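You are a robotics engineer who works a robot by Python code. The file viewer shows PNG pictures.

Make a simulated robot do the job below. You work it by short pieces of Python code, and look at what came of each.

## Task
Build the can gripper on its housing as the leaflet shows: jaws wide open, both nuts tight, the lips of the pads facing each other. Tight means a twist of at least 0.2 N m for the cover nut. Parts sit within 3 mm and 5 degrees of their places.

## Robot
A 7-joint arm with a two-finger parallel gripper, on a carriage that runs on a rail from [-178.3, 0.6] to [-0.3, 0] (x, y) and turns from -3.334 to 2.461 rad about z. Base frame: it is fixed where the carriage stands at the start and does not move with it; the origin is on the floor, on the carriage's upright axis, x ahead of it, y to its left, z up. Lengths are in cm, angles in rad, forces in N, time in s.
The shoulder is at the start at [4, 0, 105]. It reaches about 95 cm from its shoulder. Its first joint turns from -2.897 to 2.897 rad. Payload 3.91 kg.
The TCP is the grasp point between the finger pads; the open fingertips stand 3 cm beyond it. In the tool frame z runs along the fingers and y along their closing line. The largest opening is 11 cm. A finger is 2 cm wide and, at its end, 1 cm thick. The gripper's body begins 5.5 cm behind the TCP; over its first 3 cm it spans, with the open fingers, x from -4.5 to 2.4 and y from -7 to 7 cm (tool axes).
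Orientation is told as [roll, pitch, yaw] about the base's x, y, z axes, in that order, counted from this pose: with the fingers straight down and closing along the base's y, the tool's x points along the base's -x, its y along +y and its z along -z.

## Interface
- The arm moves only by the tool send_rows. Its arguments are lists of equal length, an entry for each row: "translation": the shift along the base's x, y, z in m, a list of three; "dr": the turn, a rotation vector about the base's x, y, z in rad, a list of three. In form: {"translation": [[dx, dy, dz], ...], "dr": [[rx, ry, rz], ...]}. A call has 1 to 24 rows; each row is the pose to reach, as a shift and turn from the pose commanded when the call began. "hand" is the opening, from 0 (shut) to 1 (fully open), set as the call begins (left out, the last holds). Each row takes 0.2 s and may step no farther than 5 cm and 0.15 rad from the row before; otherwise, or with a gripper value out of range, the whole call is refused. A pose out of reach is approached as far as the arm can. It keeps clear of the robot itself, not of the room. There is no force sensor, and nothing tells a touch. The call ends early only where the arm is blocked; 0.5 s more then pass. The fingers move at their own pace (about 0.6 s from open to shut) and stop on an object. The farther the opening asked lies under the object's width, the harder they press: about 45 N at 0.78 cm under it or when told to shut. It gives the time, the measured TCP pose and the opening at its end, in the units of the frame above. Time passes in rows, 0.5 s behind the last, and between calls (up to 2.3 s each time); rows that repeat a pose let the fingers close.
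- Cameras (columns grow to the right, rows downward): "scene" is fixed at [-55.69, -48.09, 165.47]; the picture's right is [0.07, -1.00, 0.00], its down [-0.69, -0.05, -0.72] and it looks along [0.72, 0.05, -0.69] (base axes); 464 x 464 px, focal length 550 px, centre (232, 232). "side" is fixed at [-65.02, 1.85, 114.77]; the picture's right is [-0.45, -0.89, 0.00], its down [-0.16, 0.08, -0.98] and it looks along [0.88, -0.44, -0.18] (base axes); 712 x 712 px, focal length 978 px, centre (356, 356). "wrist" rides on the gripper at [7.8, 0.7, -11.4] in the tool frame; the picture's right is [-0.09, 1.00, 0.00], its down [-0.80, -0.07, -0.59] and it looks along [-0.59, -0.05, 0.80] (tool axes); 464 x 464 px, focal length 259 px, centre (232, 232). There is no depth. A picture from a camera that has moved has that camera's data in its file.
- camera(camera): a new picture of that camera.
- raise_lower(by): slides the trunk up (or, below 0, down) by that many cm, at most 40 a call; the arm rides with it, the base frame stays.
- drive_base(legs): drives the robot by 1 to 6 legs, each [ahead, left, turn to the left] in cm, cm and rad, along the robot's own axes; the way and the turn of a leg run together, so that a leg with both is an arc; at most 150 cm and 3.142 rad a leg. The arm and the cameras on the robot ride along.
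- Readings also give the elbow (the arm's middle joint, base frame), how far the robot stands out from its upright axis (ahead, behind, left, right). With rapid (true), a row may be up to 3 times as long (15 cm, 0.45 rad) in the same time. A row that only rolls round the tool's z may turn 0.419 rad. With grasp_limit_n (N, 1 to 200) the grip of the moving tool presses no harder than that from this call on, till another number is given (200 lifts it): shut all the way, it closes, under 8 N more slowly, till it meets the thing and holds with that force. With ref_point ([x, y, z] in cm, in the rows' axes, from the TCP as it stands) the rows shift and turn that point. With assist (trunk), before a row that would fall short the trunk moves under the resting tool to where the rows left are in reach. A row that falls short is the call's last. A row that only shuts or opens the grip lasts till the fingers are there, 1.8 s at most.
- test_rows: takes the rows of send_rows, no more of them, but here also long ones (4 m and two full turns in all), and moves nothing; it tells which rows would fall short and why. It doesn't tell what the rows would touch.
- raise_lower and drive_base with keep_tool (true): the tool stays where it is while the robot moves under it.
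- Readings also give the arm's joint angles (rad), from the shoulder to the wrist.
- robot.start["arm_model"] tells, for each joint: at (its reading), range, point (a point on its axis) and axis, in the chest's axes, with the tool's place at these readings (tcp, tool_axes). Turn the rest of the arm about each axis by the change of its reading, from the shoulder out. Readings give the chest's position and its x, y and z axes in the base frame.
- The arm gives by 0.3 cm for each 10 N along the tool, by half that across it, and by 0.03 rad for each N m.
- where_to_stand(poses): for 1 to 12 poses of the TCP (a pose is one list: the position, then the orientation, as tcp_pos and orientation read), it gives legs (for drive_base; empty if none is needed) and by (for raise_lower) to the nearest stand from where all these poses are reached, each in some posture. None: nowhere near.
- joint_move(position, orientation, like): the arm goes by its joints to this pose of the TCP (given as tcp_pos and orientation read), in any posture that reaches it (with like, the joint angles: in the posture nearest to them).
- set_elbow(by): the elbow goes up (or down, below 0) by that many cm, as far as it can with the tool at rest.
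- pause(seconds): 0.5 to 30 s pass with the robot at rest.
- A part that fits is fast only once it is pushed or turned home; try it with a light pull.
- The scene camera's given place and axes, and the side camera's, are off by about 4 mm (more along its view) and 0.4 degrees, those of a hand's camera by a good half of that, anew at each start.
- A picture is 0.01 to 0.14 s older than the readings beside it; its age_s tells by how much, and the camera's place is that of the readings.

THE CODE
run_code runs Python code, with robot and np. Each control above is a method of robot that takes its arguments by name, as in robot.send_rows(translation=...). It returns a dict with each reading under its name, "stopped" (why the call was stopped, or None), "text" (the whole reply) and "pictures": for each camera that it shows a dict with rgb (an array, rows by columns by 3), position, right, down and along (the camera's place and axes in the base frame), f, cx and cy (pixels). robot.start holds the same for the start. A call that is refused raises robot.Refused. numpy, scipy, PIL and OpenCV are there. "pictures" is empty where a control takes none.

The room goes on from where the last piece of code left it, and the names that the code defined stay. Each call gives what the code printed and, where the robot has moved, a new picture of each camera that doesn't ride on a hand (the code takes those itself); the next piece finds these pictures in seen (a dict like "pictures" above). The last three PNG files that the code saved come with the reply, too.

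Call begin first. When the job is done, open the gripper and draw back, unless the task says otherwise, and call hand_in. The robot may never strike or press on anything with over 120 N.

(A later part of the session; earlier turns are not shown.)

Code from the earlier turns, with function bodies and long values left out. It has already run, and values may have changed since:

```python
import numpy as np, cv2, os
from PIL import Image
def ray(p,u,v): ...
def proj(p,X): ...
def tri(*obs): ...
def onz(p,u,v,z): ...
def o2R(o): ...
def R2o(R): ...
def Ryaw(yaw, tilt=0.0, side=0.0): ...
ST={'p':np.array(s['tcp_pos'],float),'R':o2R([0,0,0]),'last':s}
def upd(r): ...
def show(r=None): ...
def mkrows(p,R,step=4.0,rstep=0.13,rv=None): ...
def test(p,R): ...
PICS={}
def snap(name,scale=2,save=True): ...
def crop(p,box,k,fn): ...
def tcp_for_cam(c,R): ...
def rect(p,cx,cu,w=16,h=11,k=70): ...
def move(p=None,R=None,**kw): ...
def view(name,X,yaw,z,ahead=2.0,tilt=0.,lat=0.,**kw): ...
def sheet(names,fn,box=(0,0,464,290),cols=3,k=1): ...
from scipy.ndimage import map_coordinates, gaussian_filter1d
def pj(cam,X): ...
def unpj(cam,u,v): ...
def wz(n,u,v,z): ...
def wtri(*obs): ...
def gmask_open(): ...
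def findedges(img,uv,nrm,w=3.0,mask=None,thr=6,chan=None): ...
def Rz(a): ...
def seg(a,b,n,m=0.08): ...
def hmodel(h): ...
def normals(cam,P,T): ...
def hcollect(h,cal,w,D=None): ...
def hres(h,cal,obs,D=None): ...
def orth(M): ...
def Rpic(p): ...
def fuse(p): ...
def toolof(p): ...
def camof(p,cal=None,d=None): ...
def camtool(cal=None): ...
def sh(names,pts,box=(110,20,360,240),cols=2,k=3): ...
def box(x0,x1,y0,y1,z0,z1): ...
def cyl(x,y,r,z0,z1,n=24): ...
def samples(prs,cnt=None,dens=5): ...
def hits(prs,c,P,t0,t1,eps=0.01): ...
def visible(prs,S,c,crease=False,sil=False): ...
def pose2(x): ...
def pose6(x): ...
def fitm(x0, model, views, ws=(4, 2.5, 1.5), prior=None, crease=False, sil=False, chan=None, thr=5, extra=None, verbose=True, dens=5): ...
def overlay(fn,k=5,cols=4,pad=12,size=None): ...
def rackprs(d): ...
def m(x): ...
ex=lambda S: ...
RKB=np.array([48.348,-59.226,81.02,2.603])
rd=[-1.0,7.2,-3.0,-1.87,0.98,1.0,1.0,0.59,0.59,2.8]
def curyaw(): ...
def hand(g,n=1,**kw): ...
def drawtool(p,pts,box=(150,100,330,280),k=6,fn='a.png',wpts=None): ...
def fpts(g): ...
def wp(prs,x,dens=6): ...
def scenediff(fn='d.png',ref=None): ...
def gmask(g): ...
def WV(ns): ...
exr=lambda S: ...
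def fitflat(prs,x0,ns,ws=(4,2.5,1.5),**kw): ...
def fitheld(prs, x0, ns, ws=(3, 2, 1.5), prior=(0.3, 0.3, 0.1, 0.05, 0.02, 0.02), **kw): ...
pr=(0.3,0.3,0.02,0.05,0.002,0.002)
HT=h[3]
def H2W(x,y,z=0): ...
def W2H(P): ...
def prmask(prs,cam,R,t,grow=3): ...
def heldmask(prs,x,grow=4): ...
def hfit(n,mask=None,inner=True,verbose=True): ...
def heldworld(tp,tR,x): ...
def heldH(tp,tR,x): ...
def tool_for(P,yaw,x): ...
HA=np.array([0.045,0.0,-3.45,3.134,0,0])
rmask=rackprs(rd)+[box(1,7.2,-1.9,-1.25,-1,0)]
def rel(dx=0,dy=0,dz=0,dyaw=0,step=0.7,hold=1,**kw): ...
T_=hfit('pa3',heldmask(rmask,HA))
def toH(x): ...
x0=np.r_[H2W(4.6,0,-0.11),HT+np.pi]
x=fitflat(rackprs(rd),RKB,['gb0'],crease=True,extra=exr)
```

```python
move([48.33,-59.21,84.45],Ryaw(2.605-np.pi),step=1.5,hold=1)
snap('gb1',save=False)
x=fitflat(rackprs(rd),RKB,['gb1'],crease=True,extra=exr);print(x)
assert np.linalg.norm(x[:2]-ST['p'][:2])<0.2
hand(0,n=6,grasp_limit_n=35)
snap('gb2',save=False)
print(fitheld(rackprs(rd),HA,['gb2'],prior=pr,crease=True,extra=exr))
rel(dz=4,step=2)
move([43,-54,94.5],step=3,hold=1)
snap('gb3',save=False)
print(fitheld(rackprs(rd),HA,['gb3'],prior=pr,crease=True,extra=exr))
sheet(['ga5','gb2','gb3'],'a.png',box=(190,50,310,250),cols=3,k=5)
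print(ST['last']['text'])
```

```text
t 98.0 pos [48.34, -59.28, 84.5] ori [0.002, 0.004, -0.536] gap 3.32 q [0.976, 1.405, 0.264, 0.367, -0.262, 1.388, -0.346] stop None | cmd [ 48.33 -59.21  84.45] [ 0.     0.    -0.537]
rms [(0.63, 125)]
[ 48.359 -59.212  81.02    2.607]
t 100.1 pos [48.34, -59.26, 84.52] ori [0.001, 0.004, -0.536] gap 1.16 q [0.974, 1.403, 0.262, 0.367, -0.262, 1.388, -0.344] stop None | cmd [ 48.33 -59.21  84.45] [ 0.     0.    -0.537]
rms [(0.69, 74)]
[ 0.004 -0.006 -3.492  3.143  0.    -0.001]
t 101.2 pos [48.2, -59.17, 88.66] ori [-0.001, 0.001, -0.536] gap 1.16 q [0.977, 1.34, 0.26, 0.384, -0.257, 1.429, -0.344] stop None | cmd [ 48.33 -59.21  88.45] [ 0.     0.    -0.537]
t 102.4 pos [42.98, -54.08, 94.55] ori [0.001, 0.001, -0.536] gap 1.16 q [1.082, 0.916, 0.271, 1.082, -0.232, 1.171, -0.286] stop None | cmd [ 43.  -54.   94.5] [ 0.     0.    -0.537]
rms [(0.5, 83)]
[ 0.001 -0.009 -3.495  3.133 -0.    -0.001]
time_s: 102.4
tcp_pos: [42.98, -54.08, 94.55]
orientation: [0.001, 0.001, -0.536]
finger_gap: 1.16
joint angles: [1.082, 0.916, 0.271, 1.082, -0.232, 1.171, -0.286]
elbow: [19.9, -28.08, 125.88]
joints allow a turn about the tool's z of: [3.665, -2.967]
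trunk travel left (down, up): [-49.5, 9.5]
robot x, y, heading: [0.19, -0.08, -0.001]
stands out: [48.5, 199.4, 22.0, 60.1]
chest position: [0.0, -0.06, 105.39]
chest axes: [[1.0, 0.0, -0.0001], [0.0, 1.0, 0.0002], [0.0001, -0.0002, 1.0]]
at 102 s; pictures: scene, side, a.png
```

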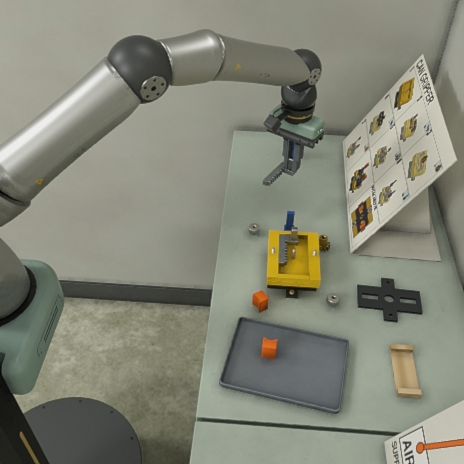

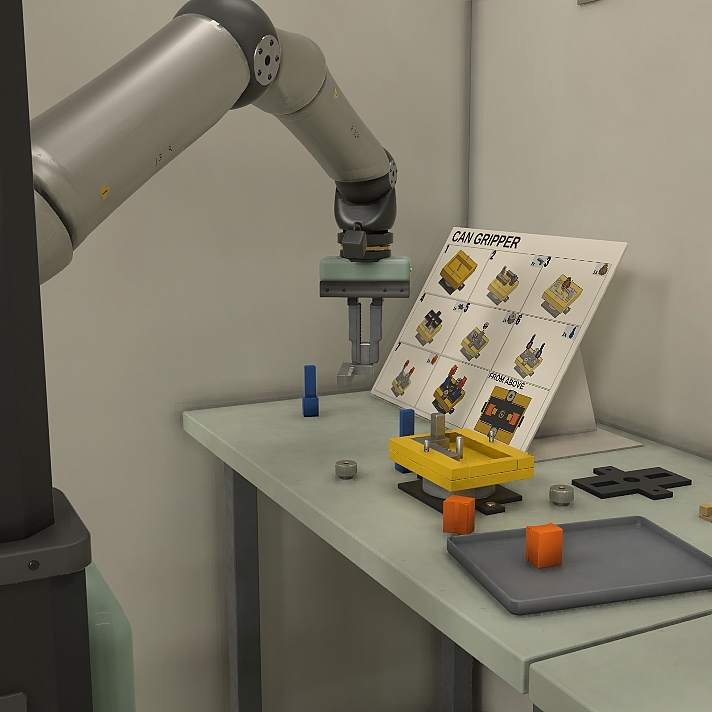

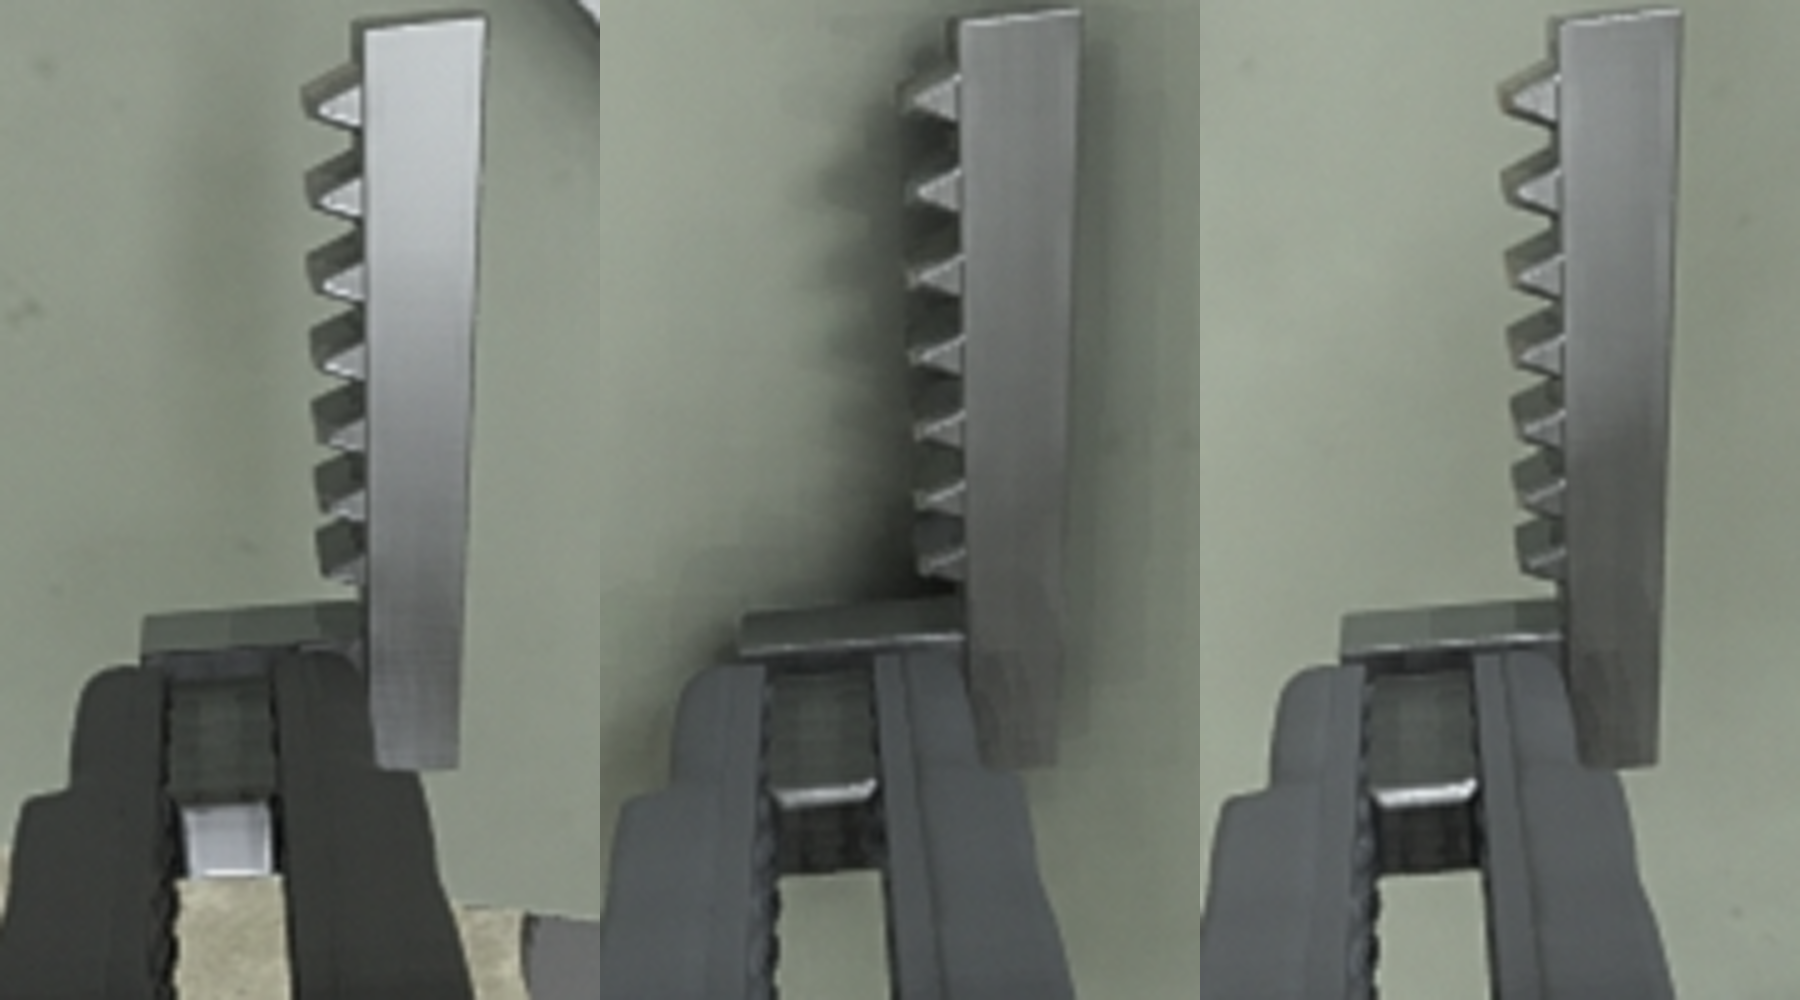

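```python
HB=np.array([0.0,0.0,-3.49,3.137,0,0])
tp,tR=tool_for(H2W(-4.35,0.25,3.0),HT,HB);print(tp,R2o(tR))
move([30,-52,95.5],Ryaw(-1.8))
move([tp[0],tp[1],95],tR)
move(tp,tR,step=1.5,hold=1)
snap('pb0',save=False)
def wmask(prs,x,n,grow=3): return prmask(prs,camof(PICS[n]),*pose2(x),grow)
SA=np.r_[H2W(4.62,0,-0.11),HT+np.pi]
T_=hfit('pb0',heldmask(rmask,HB)|wmask(rmask,SA,'pb0'));print(heldH(*T_,HB))
crop(PICS['pb0'],(100,0,380,260),4,'a.png')
```

```text
[ 17.864 -54.55   91.783] [0.    0.    3.141]
t 104.9 pos [29.94, -52.06, 95.35] ori [-0.002, 0.005, -1.802] gap 1.16 q [1.098, 0.66, -0.017, 1.499, 0.016, 0.988, 0.682] stop None | cmd [ 30.  -52.   95.5] [ 0.   0.  -1.8]
t 107.5 pos [17.74, -54.69, 95.03] ori [-0.004, -0.002, 3.138] gap 1.16 q [1.087, 0.646, -0.337, 1.58, 0.244, 0.96, 1.642] stop None | cmd [ 17.864 -54.55   95.   ] [0.    0.    3.141]
t 108.4 pos [17.86, -54.62, 91.77] ori [-0.003, -0.001, 3.142] gap 1.16 q [1.093, 0.691, -0.326, 1.604, 0.264, 0.895, 1.625] stop None | cmd [ 17.864 -54.55   91.783] [0.    0.    3.141]
hfit n 50 rms 0.23 d [ 0.012  0.002 -0.015 -0.    -0.    -0.   ] tool in H [-4.327  0.248  6.458] ori [-0.003 -0.002 -3.136] true-cmd [ 0.023 -0.002 -0.032]
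[-4.333  0.26   2.968  0.003  0.002  0.001]
at 108 s; pictures: scene, side, a.png
```

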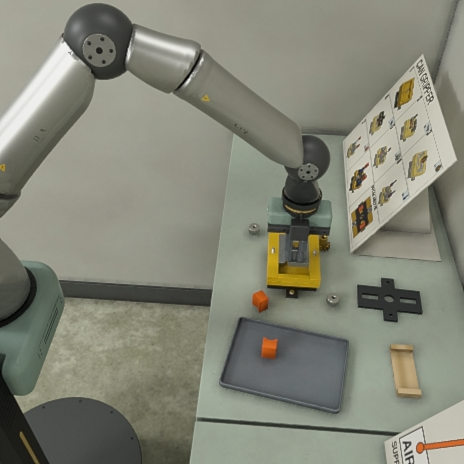

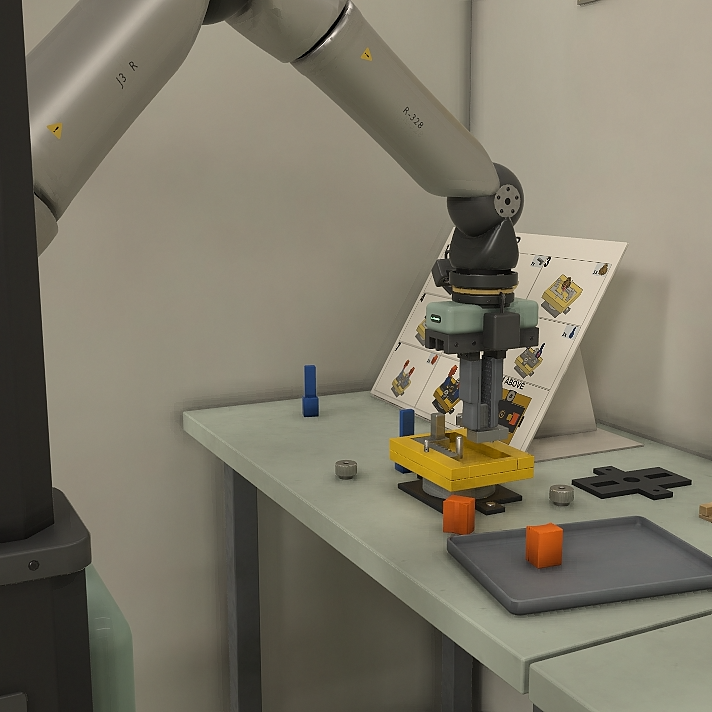

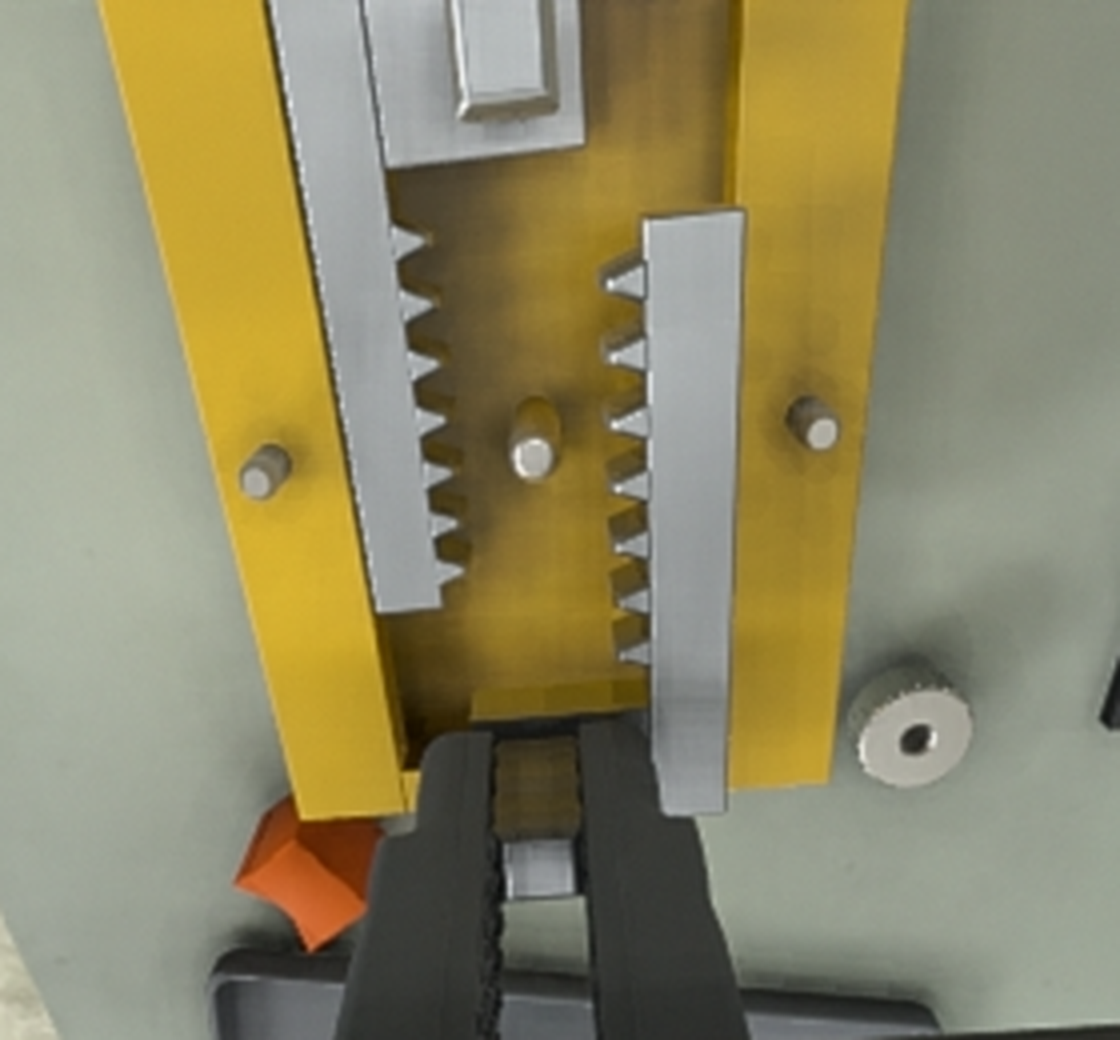

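```python
def chk(n,x,prs,extra=None,**kw):
    snap(n,save=False);m=heldmask(prs,x)
    if extra is not None: m=m|extra(n)
    T_=hfit(n,m,**kw);o=heldH(*T_,x);print('  held in H',o);return o
exA=lambda n:wmask(rmask,SA,n)
rel(dz=-2.8)
o=chk('pb1',HB,rmask,exA)
rel(dx=-4.65-o[0],dy=-0.02-o[1],step=0.15)
o=chk('pb2',HB,rmask,exA)
rel(dz=-0.14-o[2],step=0.15)
o=chk('pb3',HB,rmask,exA)
rel(dz=-0.1,step=0.15)
o=chk('pb4',HB,rmask,exA)
sheet(['pa3','pb4'],'a.png',box=(160,20,340,240),cols=2,k=5)
```

```text
t 109.5 pos [17.71, -54.53, 89.1] ori [-0.003, -0.003, 3.142] gap 1.16 q [1.1, 0.733, -0.318, 1.616, 0.281, 0.841, 1.611] stop None | cmd [ 17.864 -54.55   88.983] [0.    0.    3.141]
hfit n 50 rms 0.29 d [-0.008 -0.057 -0.047 -0.    -0.     0.001] tool in H [-4.398  0.206  3.677] ori [-0.004 -0.002 -3.136] true-cmd [-0.048 -0.044 -0.013]
  held in H [-4.404  0.218  0.187  0.004  0.002  0.001]
t 110.4 pos [17.5, -54.7, 88.94] ori [-0.003, -0.001, 3.142] gap 1.16 q [1.105, 0.737, -0.318, 1.611, 0.283, 0.843, 1.607] stop None | cmd [ 17.618 -54.789  88.983] [0.    0.    3.141]
hfit n 48 rms 0.28 d [ 0.029 -0.044 -0.035 -0.    -0.     0.   ] tool in H [-4.607  0.028  3.632] ori [-0.004 -0.001 -3.136] true-cmd [-0.012  0.018 -0.058]
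  held in H [-4.61   0.041  0.142  0.004  0.001  0.001]
t 111.2 pos [17.55, -54.74, 88.58] ori [-0.002, 0.001, 3.142] gap 1.16 q [1.108, 0.74, -0.314, 1.613, 0.286, 0.836, 1.602] stop None | cmd [ 17.618 -54.789  88.701] [0.    0.    3.141]
hfit n 47 rms 0.27 d [ 0.034 -0.028  0.027 -0.    -0.     0.   ] tool in H [-4.595  0.024  3.397] ori [-0.002  0.001 -3.136] true-cmd [-0.     0.014 -0.011]
  held in H [-4.592  0.031 -0.093  0.002 -0.001  0.001]
t 111.7 pos [17.55, -54.74, 88.58] ori [-0.002, 0.001, 3.142] gap 1.16 q [1.108, 0.74, -0.314, 1.613, 0.286, 0.836, 1.602] stop None | cmd [ 17.618 -54.789  88.601] [0.    0.    3.141]
hfit n 47 rms 0.27 d [ 0.034 -0.027  0.075 -0.    -0.     0.   ] tool in H [-4.596  0.024  3.395] ori [-0.002  0.001 -3.136] true-cmd [-0.001  0.014  0.087]
  held in H [-4.593  0.032 -0.095  0.002 -0.001  0.001]
at 112 s; pictures: scene, side, a.png
```

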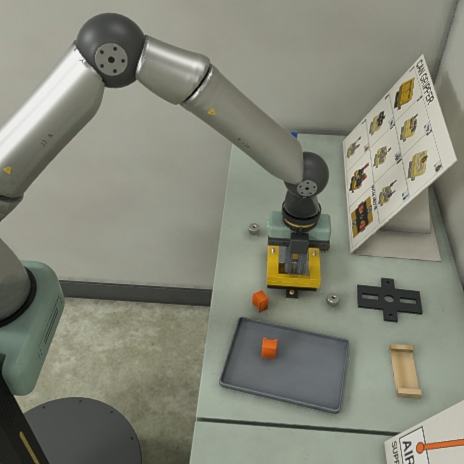

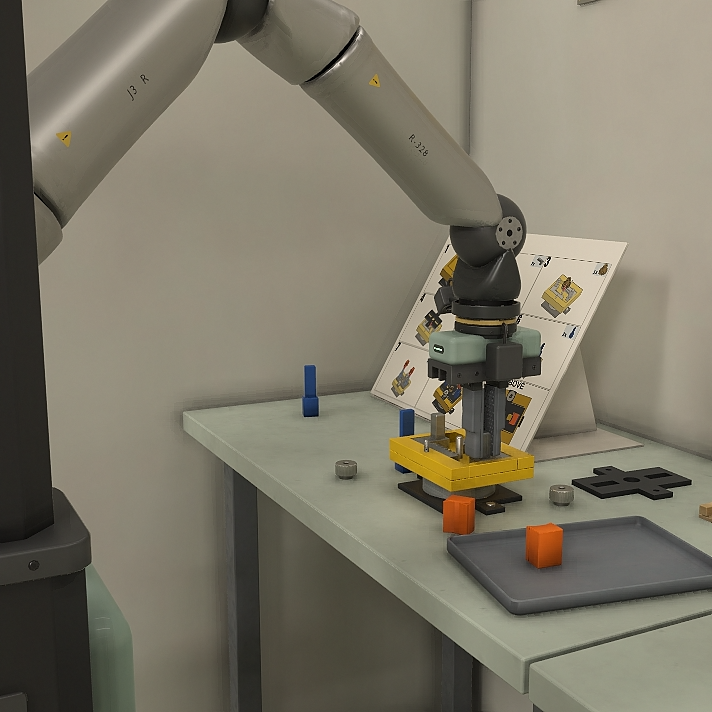

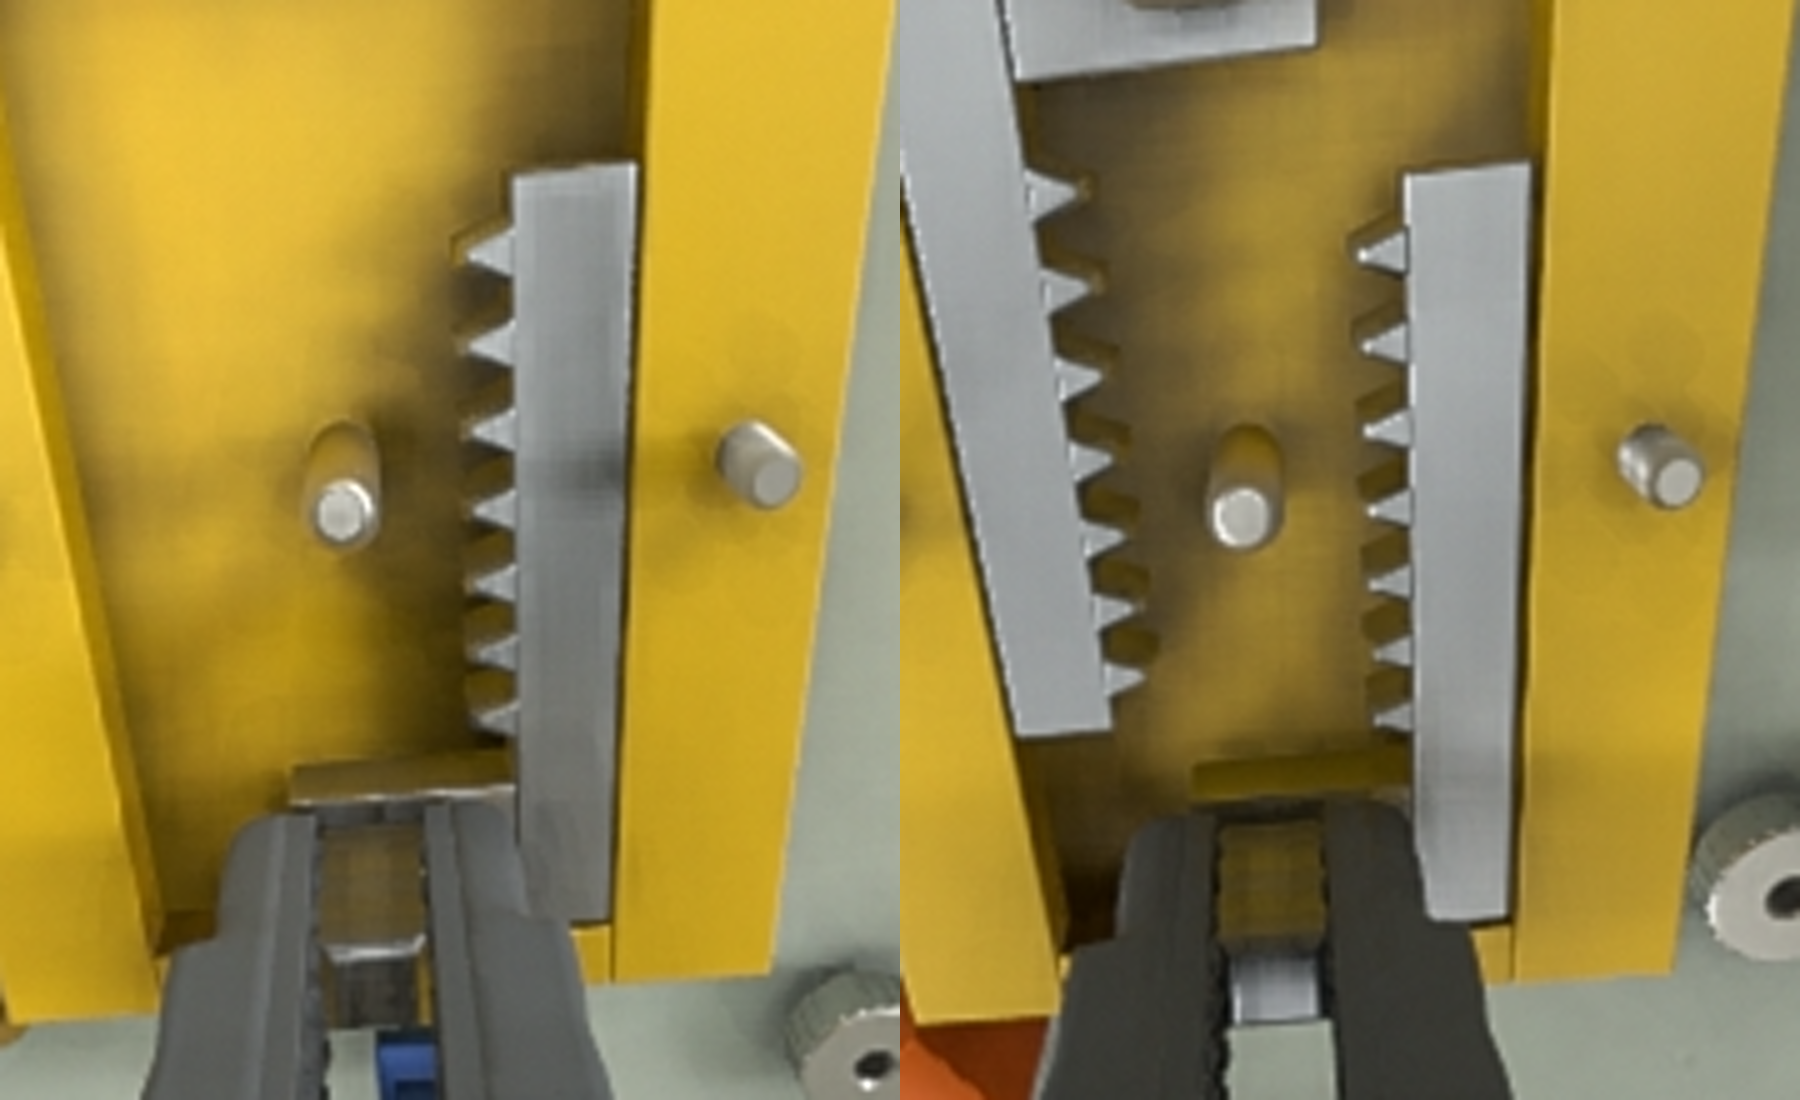

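```python
rel(dz=0.2,step=0.2)
rel(dy=-0.11,dx=-0.03,dyaw=-0.007,step=0.1)
o=chk('pb5',HB,rmask,exA)
rel(dz=-0.14,step=0.15)
o=chk('pb6',HB,rmask,exA)
sheet(['pb4','pb6'],'a.png',box=(160,20,340,240),cols=2,k=5)
```

```text
t 112.4 pos [17.55, -54.74, 88.63] ori [-0.003, -0.003, 3.142] gap 1.16 q [1.105, 0.74, -0.318, 1.611, 0.284, 0.84, 1.606] stop None | cmd [ 17.618 -54.789  88.801] [0.    0.    3.141]
t 113.1 pos [17.61, -54.87, 88.77] ori [0.001, -0.002, 3.136] gap 1.16 q [1.101, 0.74, -0.319, 1.611, 0.284, 0.836, 1.611] stop None | cmd [ 17.588 -54.899  88.801] [0.    0.    3.134]
hfit n 48 rms 0.29 d [ 0.051  0.025  0.007  0.    -0.     0.001] tool in H [-4.558 -0.035  3.514] ori [ 0.001 -0.003  3.141] true-cmd [0.066 0.064 0.006]
  held in H [-4.568 -0.04   0.024 -0.001  0.003 -0.005]
t 113.6 pos [17.72, -54.81, 88.63] ori [0.003, 0.0, 3.134] gap 1.16 q [1.103, 0.74, -0.319, 1.616, 0.288, 0.829, 1.609] stop None | cmd [ 17.588 -54.899  88.661] [0.    0.    3.134]
hfit n 47 rms 0.29 d [-0.009  0.002  0.021 -0.    -0.     0.   ] tool in H [-4.575 -0.026  3.397] ori [ 0.003 -0.001  3.14 ] true-cmd [0.049 0.074 0.029]
  held in H [-4.577 -0.038 -0.093 -0.003  0.001 -0.006]
at 114 s; pictures: scene, side, a.png
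```

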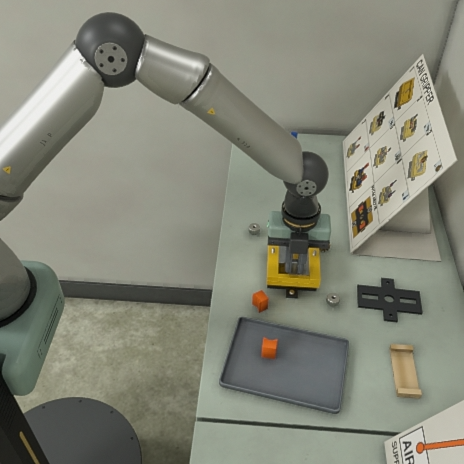

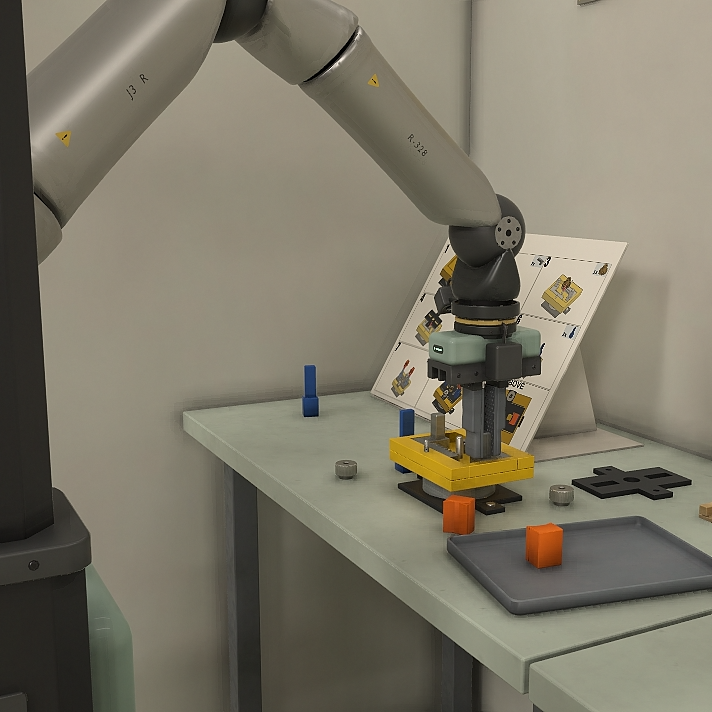

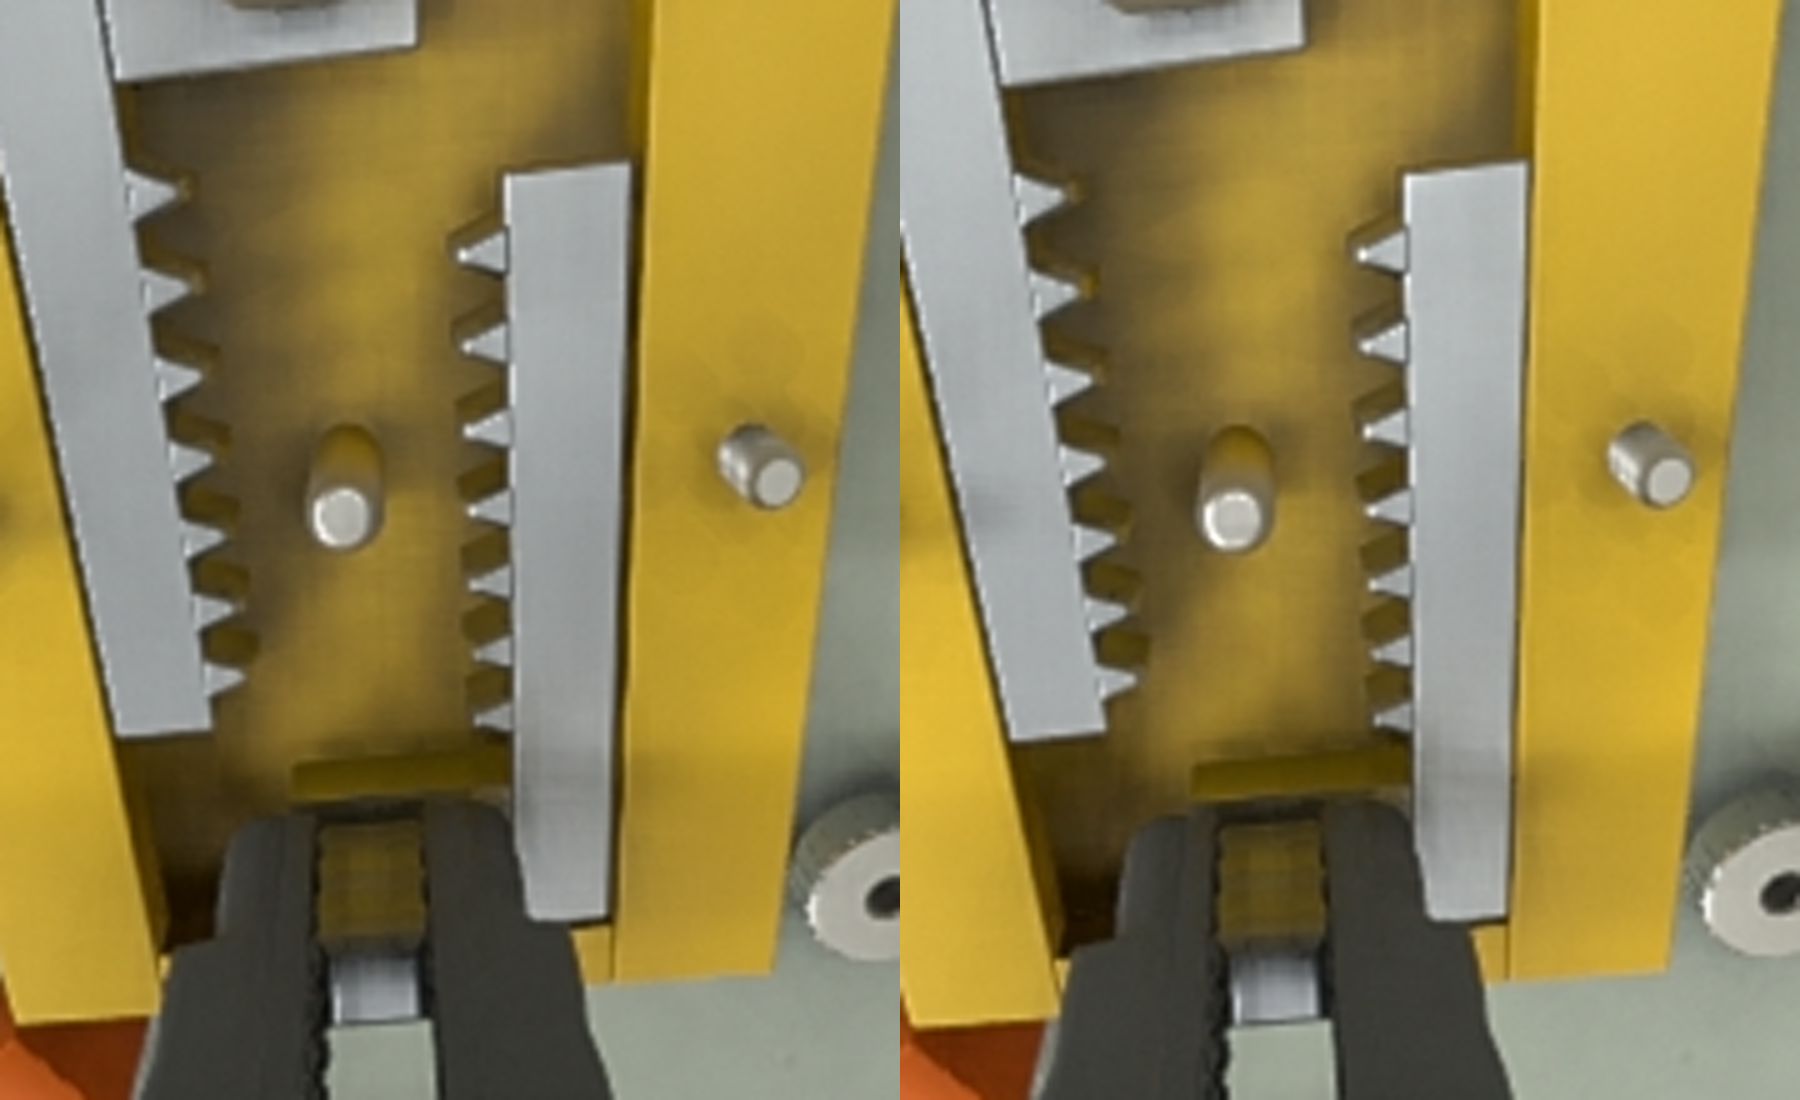

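```python
rel(dy=0.04)
hand(0.25,n=3)
rel(dz=5.5,step=1.5)
hand(1.0,n=3)
view('sb0',H2W(0,0),-np.pi,94,2.5)
view('sb1',H2W(0,0),-np.pi/2,94,3)
P0=wtri(('c4',578-464,327-290),('c7',826-464,691-580),('c3',121,435-290));print(P0)
P0=P0[0]
view('pi0',P0,-np.pi/2,92.5,5)
view('pi1',P0,0,92.5,1.5)
view('pi2',P0,1.0,92.5,0)
view('pi3',P0,1.57,92.5,3)
sheet(['sb0','sb1'],'a.png',box=(120,20,350,240),cols=2,k=4)
def around(ns,X,fn,sz=100,k=5,cols=4):
    ims=[];cs=[]
    for n in ns:
        c=np.round(pj(camof(PICS[n]),X)[0]-sz/2).astype(int);cs.append(c)
        ims.append(np.array(Image.fromarray(PICS[n]['rgb']).crop((c[0],c[1],c[0]+sz,c[1]+sz)).resize((sz*k,sz*k),Image.BICUBIC)))
    cols=min(cols,len(ims))
    while len(ims)%cols: ims.append(np.zeros_like(ims[0]))
    Image.fromarray(np.vstack([np.hstack(ims[i:i+cols]) for i in range(0,len(ims),cols)])).save(fn)
    W=sz*k
    return lambda X,Y:(ns[int(Y//W)*cols+int(X//W)],cs[int(Y//W)*cols+int(X//W)][0]+(X%W)/k,cs[int(Y//W)*cols+int(X//W)][1]+(Y%W)/k)
AR=around(['pi0','pi1','pi2','pi3'],P0-[0,0,1.2],'b.png',sz=80,k=8,cols=2)
```

```text
t 114.1 pos [17.72, -54.81, 88.63] ori [0.003, 0.0, 3.134] gap 1.16 q [1.103, 0.74, -0.319, 1.616, 0.288, 0.829, 1.609] stop None | cmd [ 17.588 -54.859  88.661] [0.    0.    3.134]
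t 115.1 pos [17.73, -54.81, 88.63] ori [0.003, 0.0, 3.134] gap 2.76 q [1.103, 0.74, -0.319, 1.616, 0.288, 0.829, 1.609] stop None | cmd [ 17.588 -54.859  88.661] [0.    0.    3.134]
t 116.3 pos [17.62, -54.77, 94.05] ori [0.003, 0.0, 3.134] gap 2.76 q [1.082, 0.658, -0.353, 1.592, 0.262, 0.935, 1.627] stop None | cmd [ 17.588 -54.859  94.161] [0.    0.    3.134]
t 117.7 pos [17.62, -54.78, 94.04] ori [0.003, 0.0, 3.134] gap 11.0 q [1.082, 0.658, -0.353, 1.59, 0.262, 0.935, 1.627] stop None | cmd [ 17.588 -54.859  94.161] [0.    0.    3.134]
t 118.4 pos [19.72, -54.82, 94.2] ori [0.004, -0.002, -3.14] gap 11.0 q [1.051, 0.672, -0.349, 1.567, 0.264, 0.946, 1.656] stop None | cmd [ 19.713 -54.821  94.   ] [ 0.     0.    -3.142]
t 121.4 pos [22.16, -57.75, 93.97] ori [-0.001, -0.002, -1.567] gap 11.0 q [1.278, 0.733, 0.019, 1.408, -0.017, 1.0, 0.316] stop None | cmd [ 22.213 -57.821  94.   ] [ 0.     0.    -1.571]
(array([ 30.043, -61.565,  82.696]), [array([-2.2,  0.2]), array([-2. ,  0.5]), array([-0.6, -0.5])])
t 122.5 pos [30.16, -66.64, 92.43] ori [-0.002, -0.002, -1.572] gap 11.0 q [1.199, 1.11, 0.009, 0.719, -0.012, 1.312, 0.38] stop None | cmd [ 30.043 -66.565  92.5  ] [ 0.     0.    -1.571]
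t 125.7 pos [31.61, -61.59, 92.41] ori [-0.001, 0.006, 0.004] gap 11.0 q [1.302, 0.967, 0.318, 1.038, -0.283, 1.176, -1.011] stop None | cmd [ 31.543 -61.565  92.5  ] [ 0.  0. -0.]
t 127.9 pos [30.0, -61.54, 92.56] ori [0.003, 0.003, 1.001] gap 11.0 q [1.429, 0.984, 0.529, 1.086, -0.475, 1.185, -1.925] stop None | cmd [ 30.043 -61.565  92.5  ] [0. 0. 1.]
t 129.2 pos [29.98, -58.67, 92.39] ori [0.003, -0.005, 1.574] gap 11.0 q [1.499, 0.935, 0.637, 1.241, -0.557, 1.143, -2.403] stop None | cmd [ 30.045 -58.565  92.5  ] [0.   0.   1.57]
at 129 s; pictures: scene, side, a.png, b.png
```

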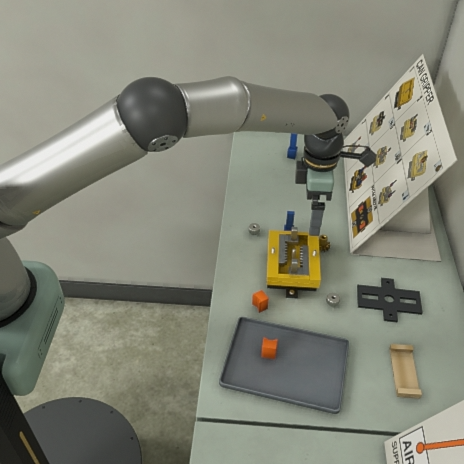

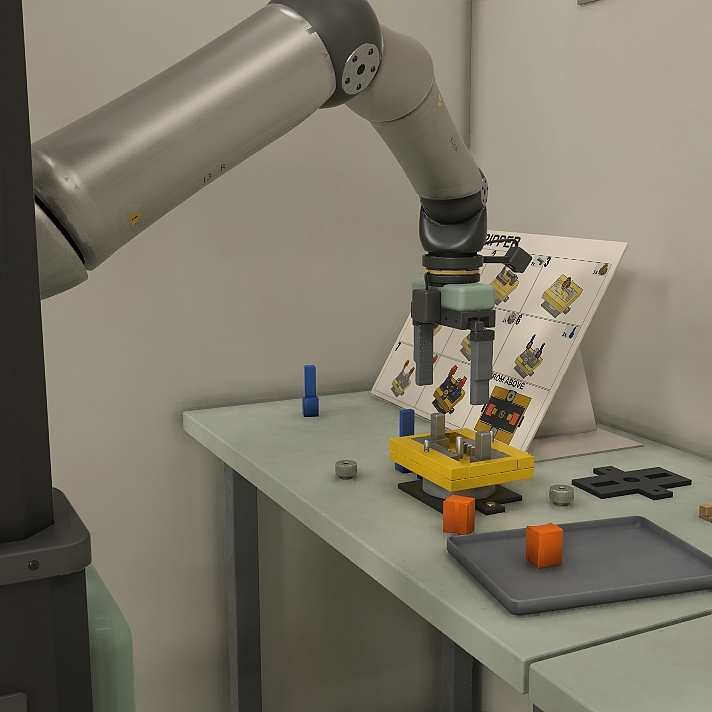

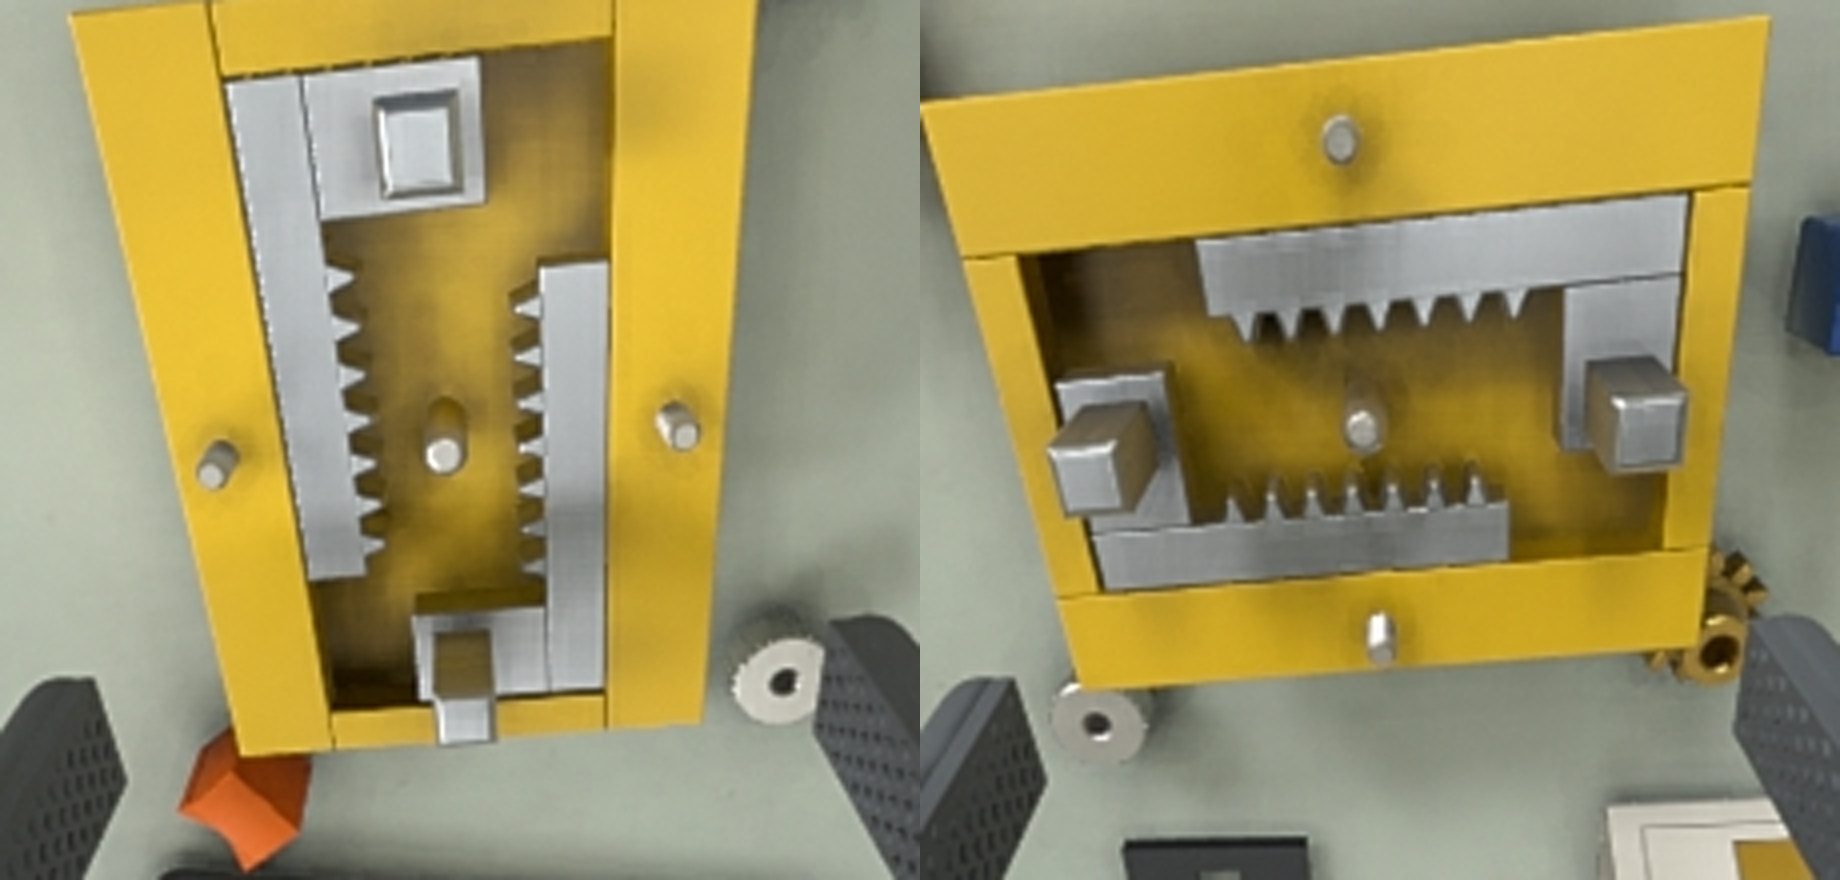

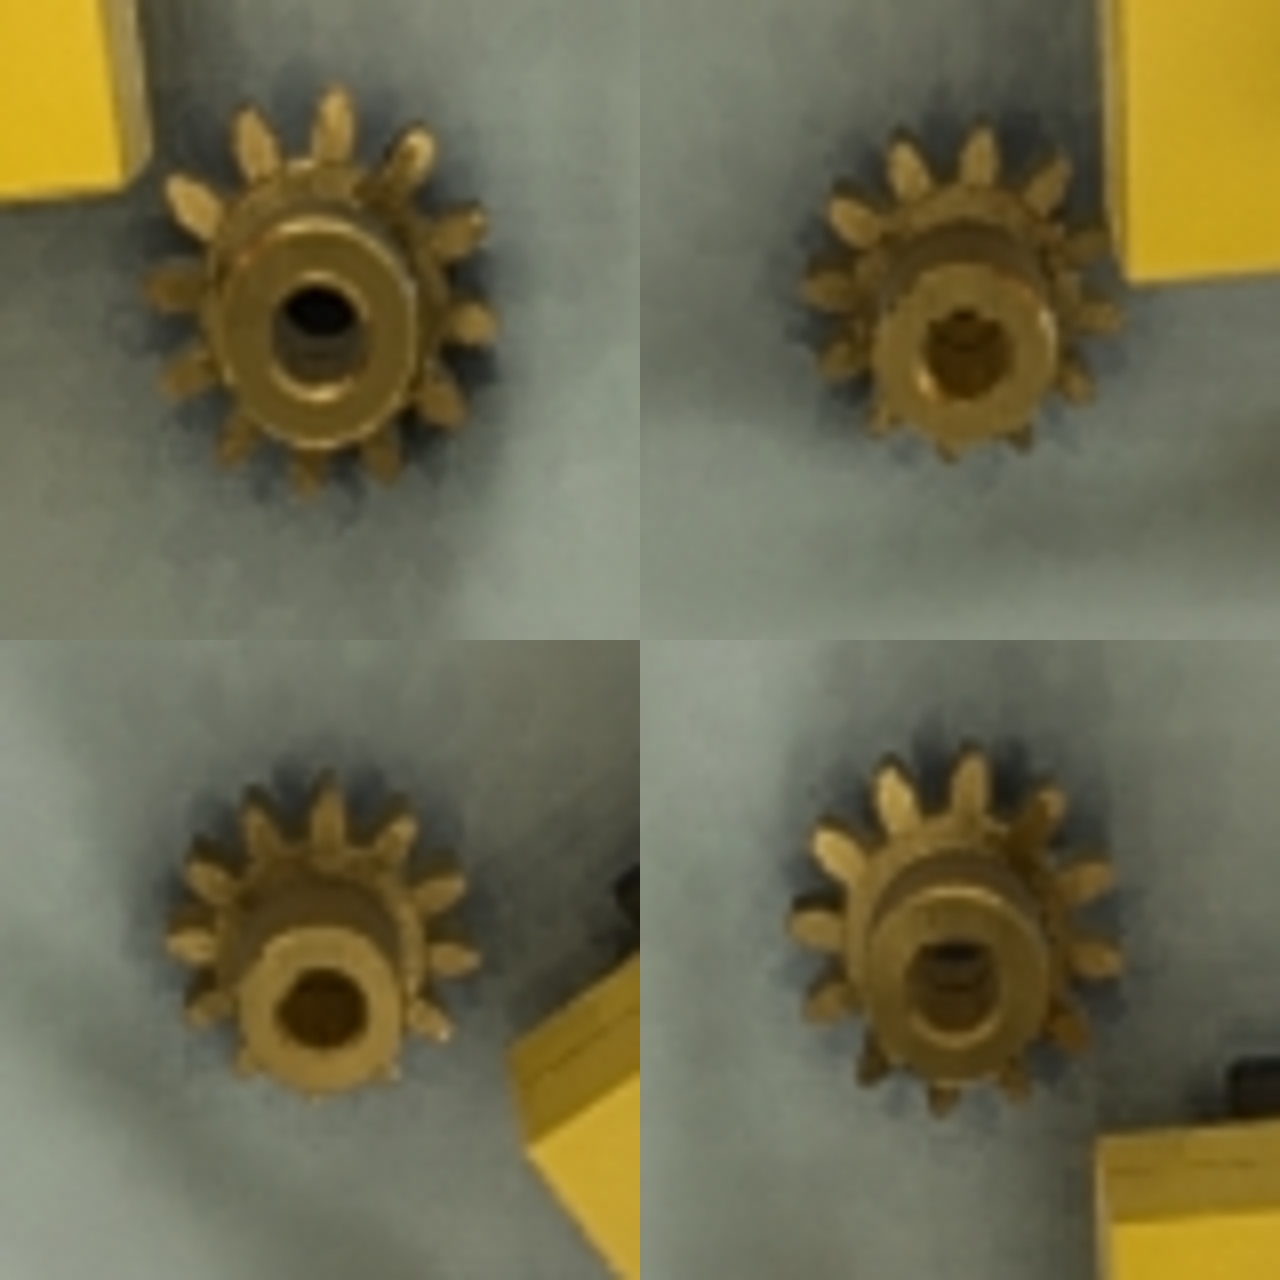

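```python
Pp,e=wtri(AR(320,336),AR(965,354),AR(321,1011),AR(957,985));print('hub top',Pp,e)
def ortho(n,C,w,hh,k=60,th=0.):
    xs,ys=np.meshgrid((np.arange(int(w*k))+.5)/k-w/2,hh/2-(np.arange(int(hh*k))+.5)/k)
    X=np.array(C)+np.stack([xs.ravel(),ys.ravel(),0*xs.ravel()],1)@Rz(th).T
    uv=(pj(camof(PICS[n]),X)-.5).astype(np.float32).reshape(*xs.shape,2)
    return cv2.remap(PICS[n]['rgb'],uv[...,0],uv[...,1],cv2.INTER_CUBIC)
def grid(im,k,step=1.0,col=(0,255,255)):
    im=im.copy();H_,W_=im.shape[:2]
    for i in range(-20,21):
        for j in range(-20,21):
            cv2.circle(im,(int(round(W_/2+i*step*k-.5)),int(round(H_/2+j*step*k-.5))),1,col,-1)
    return im
SB=np.r_[H2W(-4.6,0,-0.11),HT]
for n in('sb0','sb1'): hfit(n,wmask(rmask,SA,n)|wmask(rmask,SB,n))
for S_ in(SA,SB): print(toH(fitflat(rackprs(rd),S_,['sb0','sb1'],ws=(2,1.5),crease=True,extra=exr)))
Image.fromarray(np.vstack([grid(ortho(n,H2W(0,0,-0.11),13,7,100,HT),100) for n in('sb0','sb1')])).save('a.png')
# pinion phase by angular Fourier analysis
def phase(n,C,cam=None,half=None):
    cam=cam or camof(PICS[n]);a=np.arange(360)*np.pi/180;out=[]
    img=PICS[n]['rgb'].astype(float);ch=(img[...,0]-img[...,2])
    pr_=0
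    for r in(1.35,1.45,1.55):
        uv=pj(cam,np.array(C)+np.c_[r*np.cos(a),r*np.sin(a),0*a]);pr_=pr_+map_coordinates(ch,[uv[:,1]-.5,uv[:,0]-.5],order=1)
    w=np.ones(360) if half is None else np.clip(np.cos(a-half[0])-half[1],0,None)
    pr_=pr_-np.convolve(np.r_[pr_[-15:],pr_,pr_[:14]],np.ones(30)/30,'valid')
    z=(w*pr_*np.exp(12j*a)).sum();return np.angle(z)/12,abs(z)/w.sum()
for n in['pi0','pi1','pi2','pi3']: print(n,phase(n,[Pp[0],Pp[1],81.0]))
Image.fromarray(np.hstack([grid(ortho(n,[Pp[0],Pp[1],81.0],4.4,4.4,100),100,0.5) for n in['pi0','pi1','pi2','pi3']])).save('b.png')
```

```text
hub top [ 30.049 -61.533  82.759] [array([ 0. , -0.2]), array([-0.3,  0.5]), array([-0.1, -0.8]), array([0.1, 1. ])]
hfit n 91 rms 0.26 d [-0.026 -0.018 -0.001 -0.     0.    -0.   ] tool in H [-2.527 -0.008  8.809] ori [ 0.004 -0.003 -3.135] true-cmd [-0.027  0.004  0.102]
hfit n 95 rms 0.21 d [ 0.021  0.022 -0.002  0.     0.    -0.001] tool in H [ 0.037 -2.962  8.693] ori [-0.002 -0.002 -1.565] true-cmd [ 0.023  0.038 -0.014]
rms [(0.53, 143), (0.83, 121)]
[ 4.617 -0.017 -0.11   3.148]
rms [(0.61, 136), (0.79, 145)]
[-4.563 -0.022 -0.11  -0.004]
pi0 (np.float64(-0.18338473521063128), np.float64(50.26535161966155))
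pi1 (np.float64(-0.19073542129095436), np.float64(28.37440575711114))
pi2 (np.float64(-0.19132689597323613), np.float64(27.186749520750258))
pi3 (np.float64(-0.18639502149949494), np.float64(37.02727545367502))
at 129 s; pictures: a.png, b.png
```

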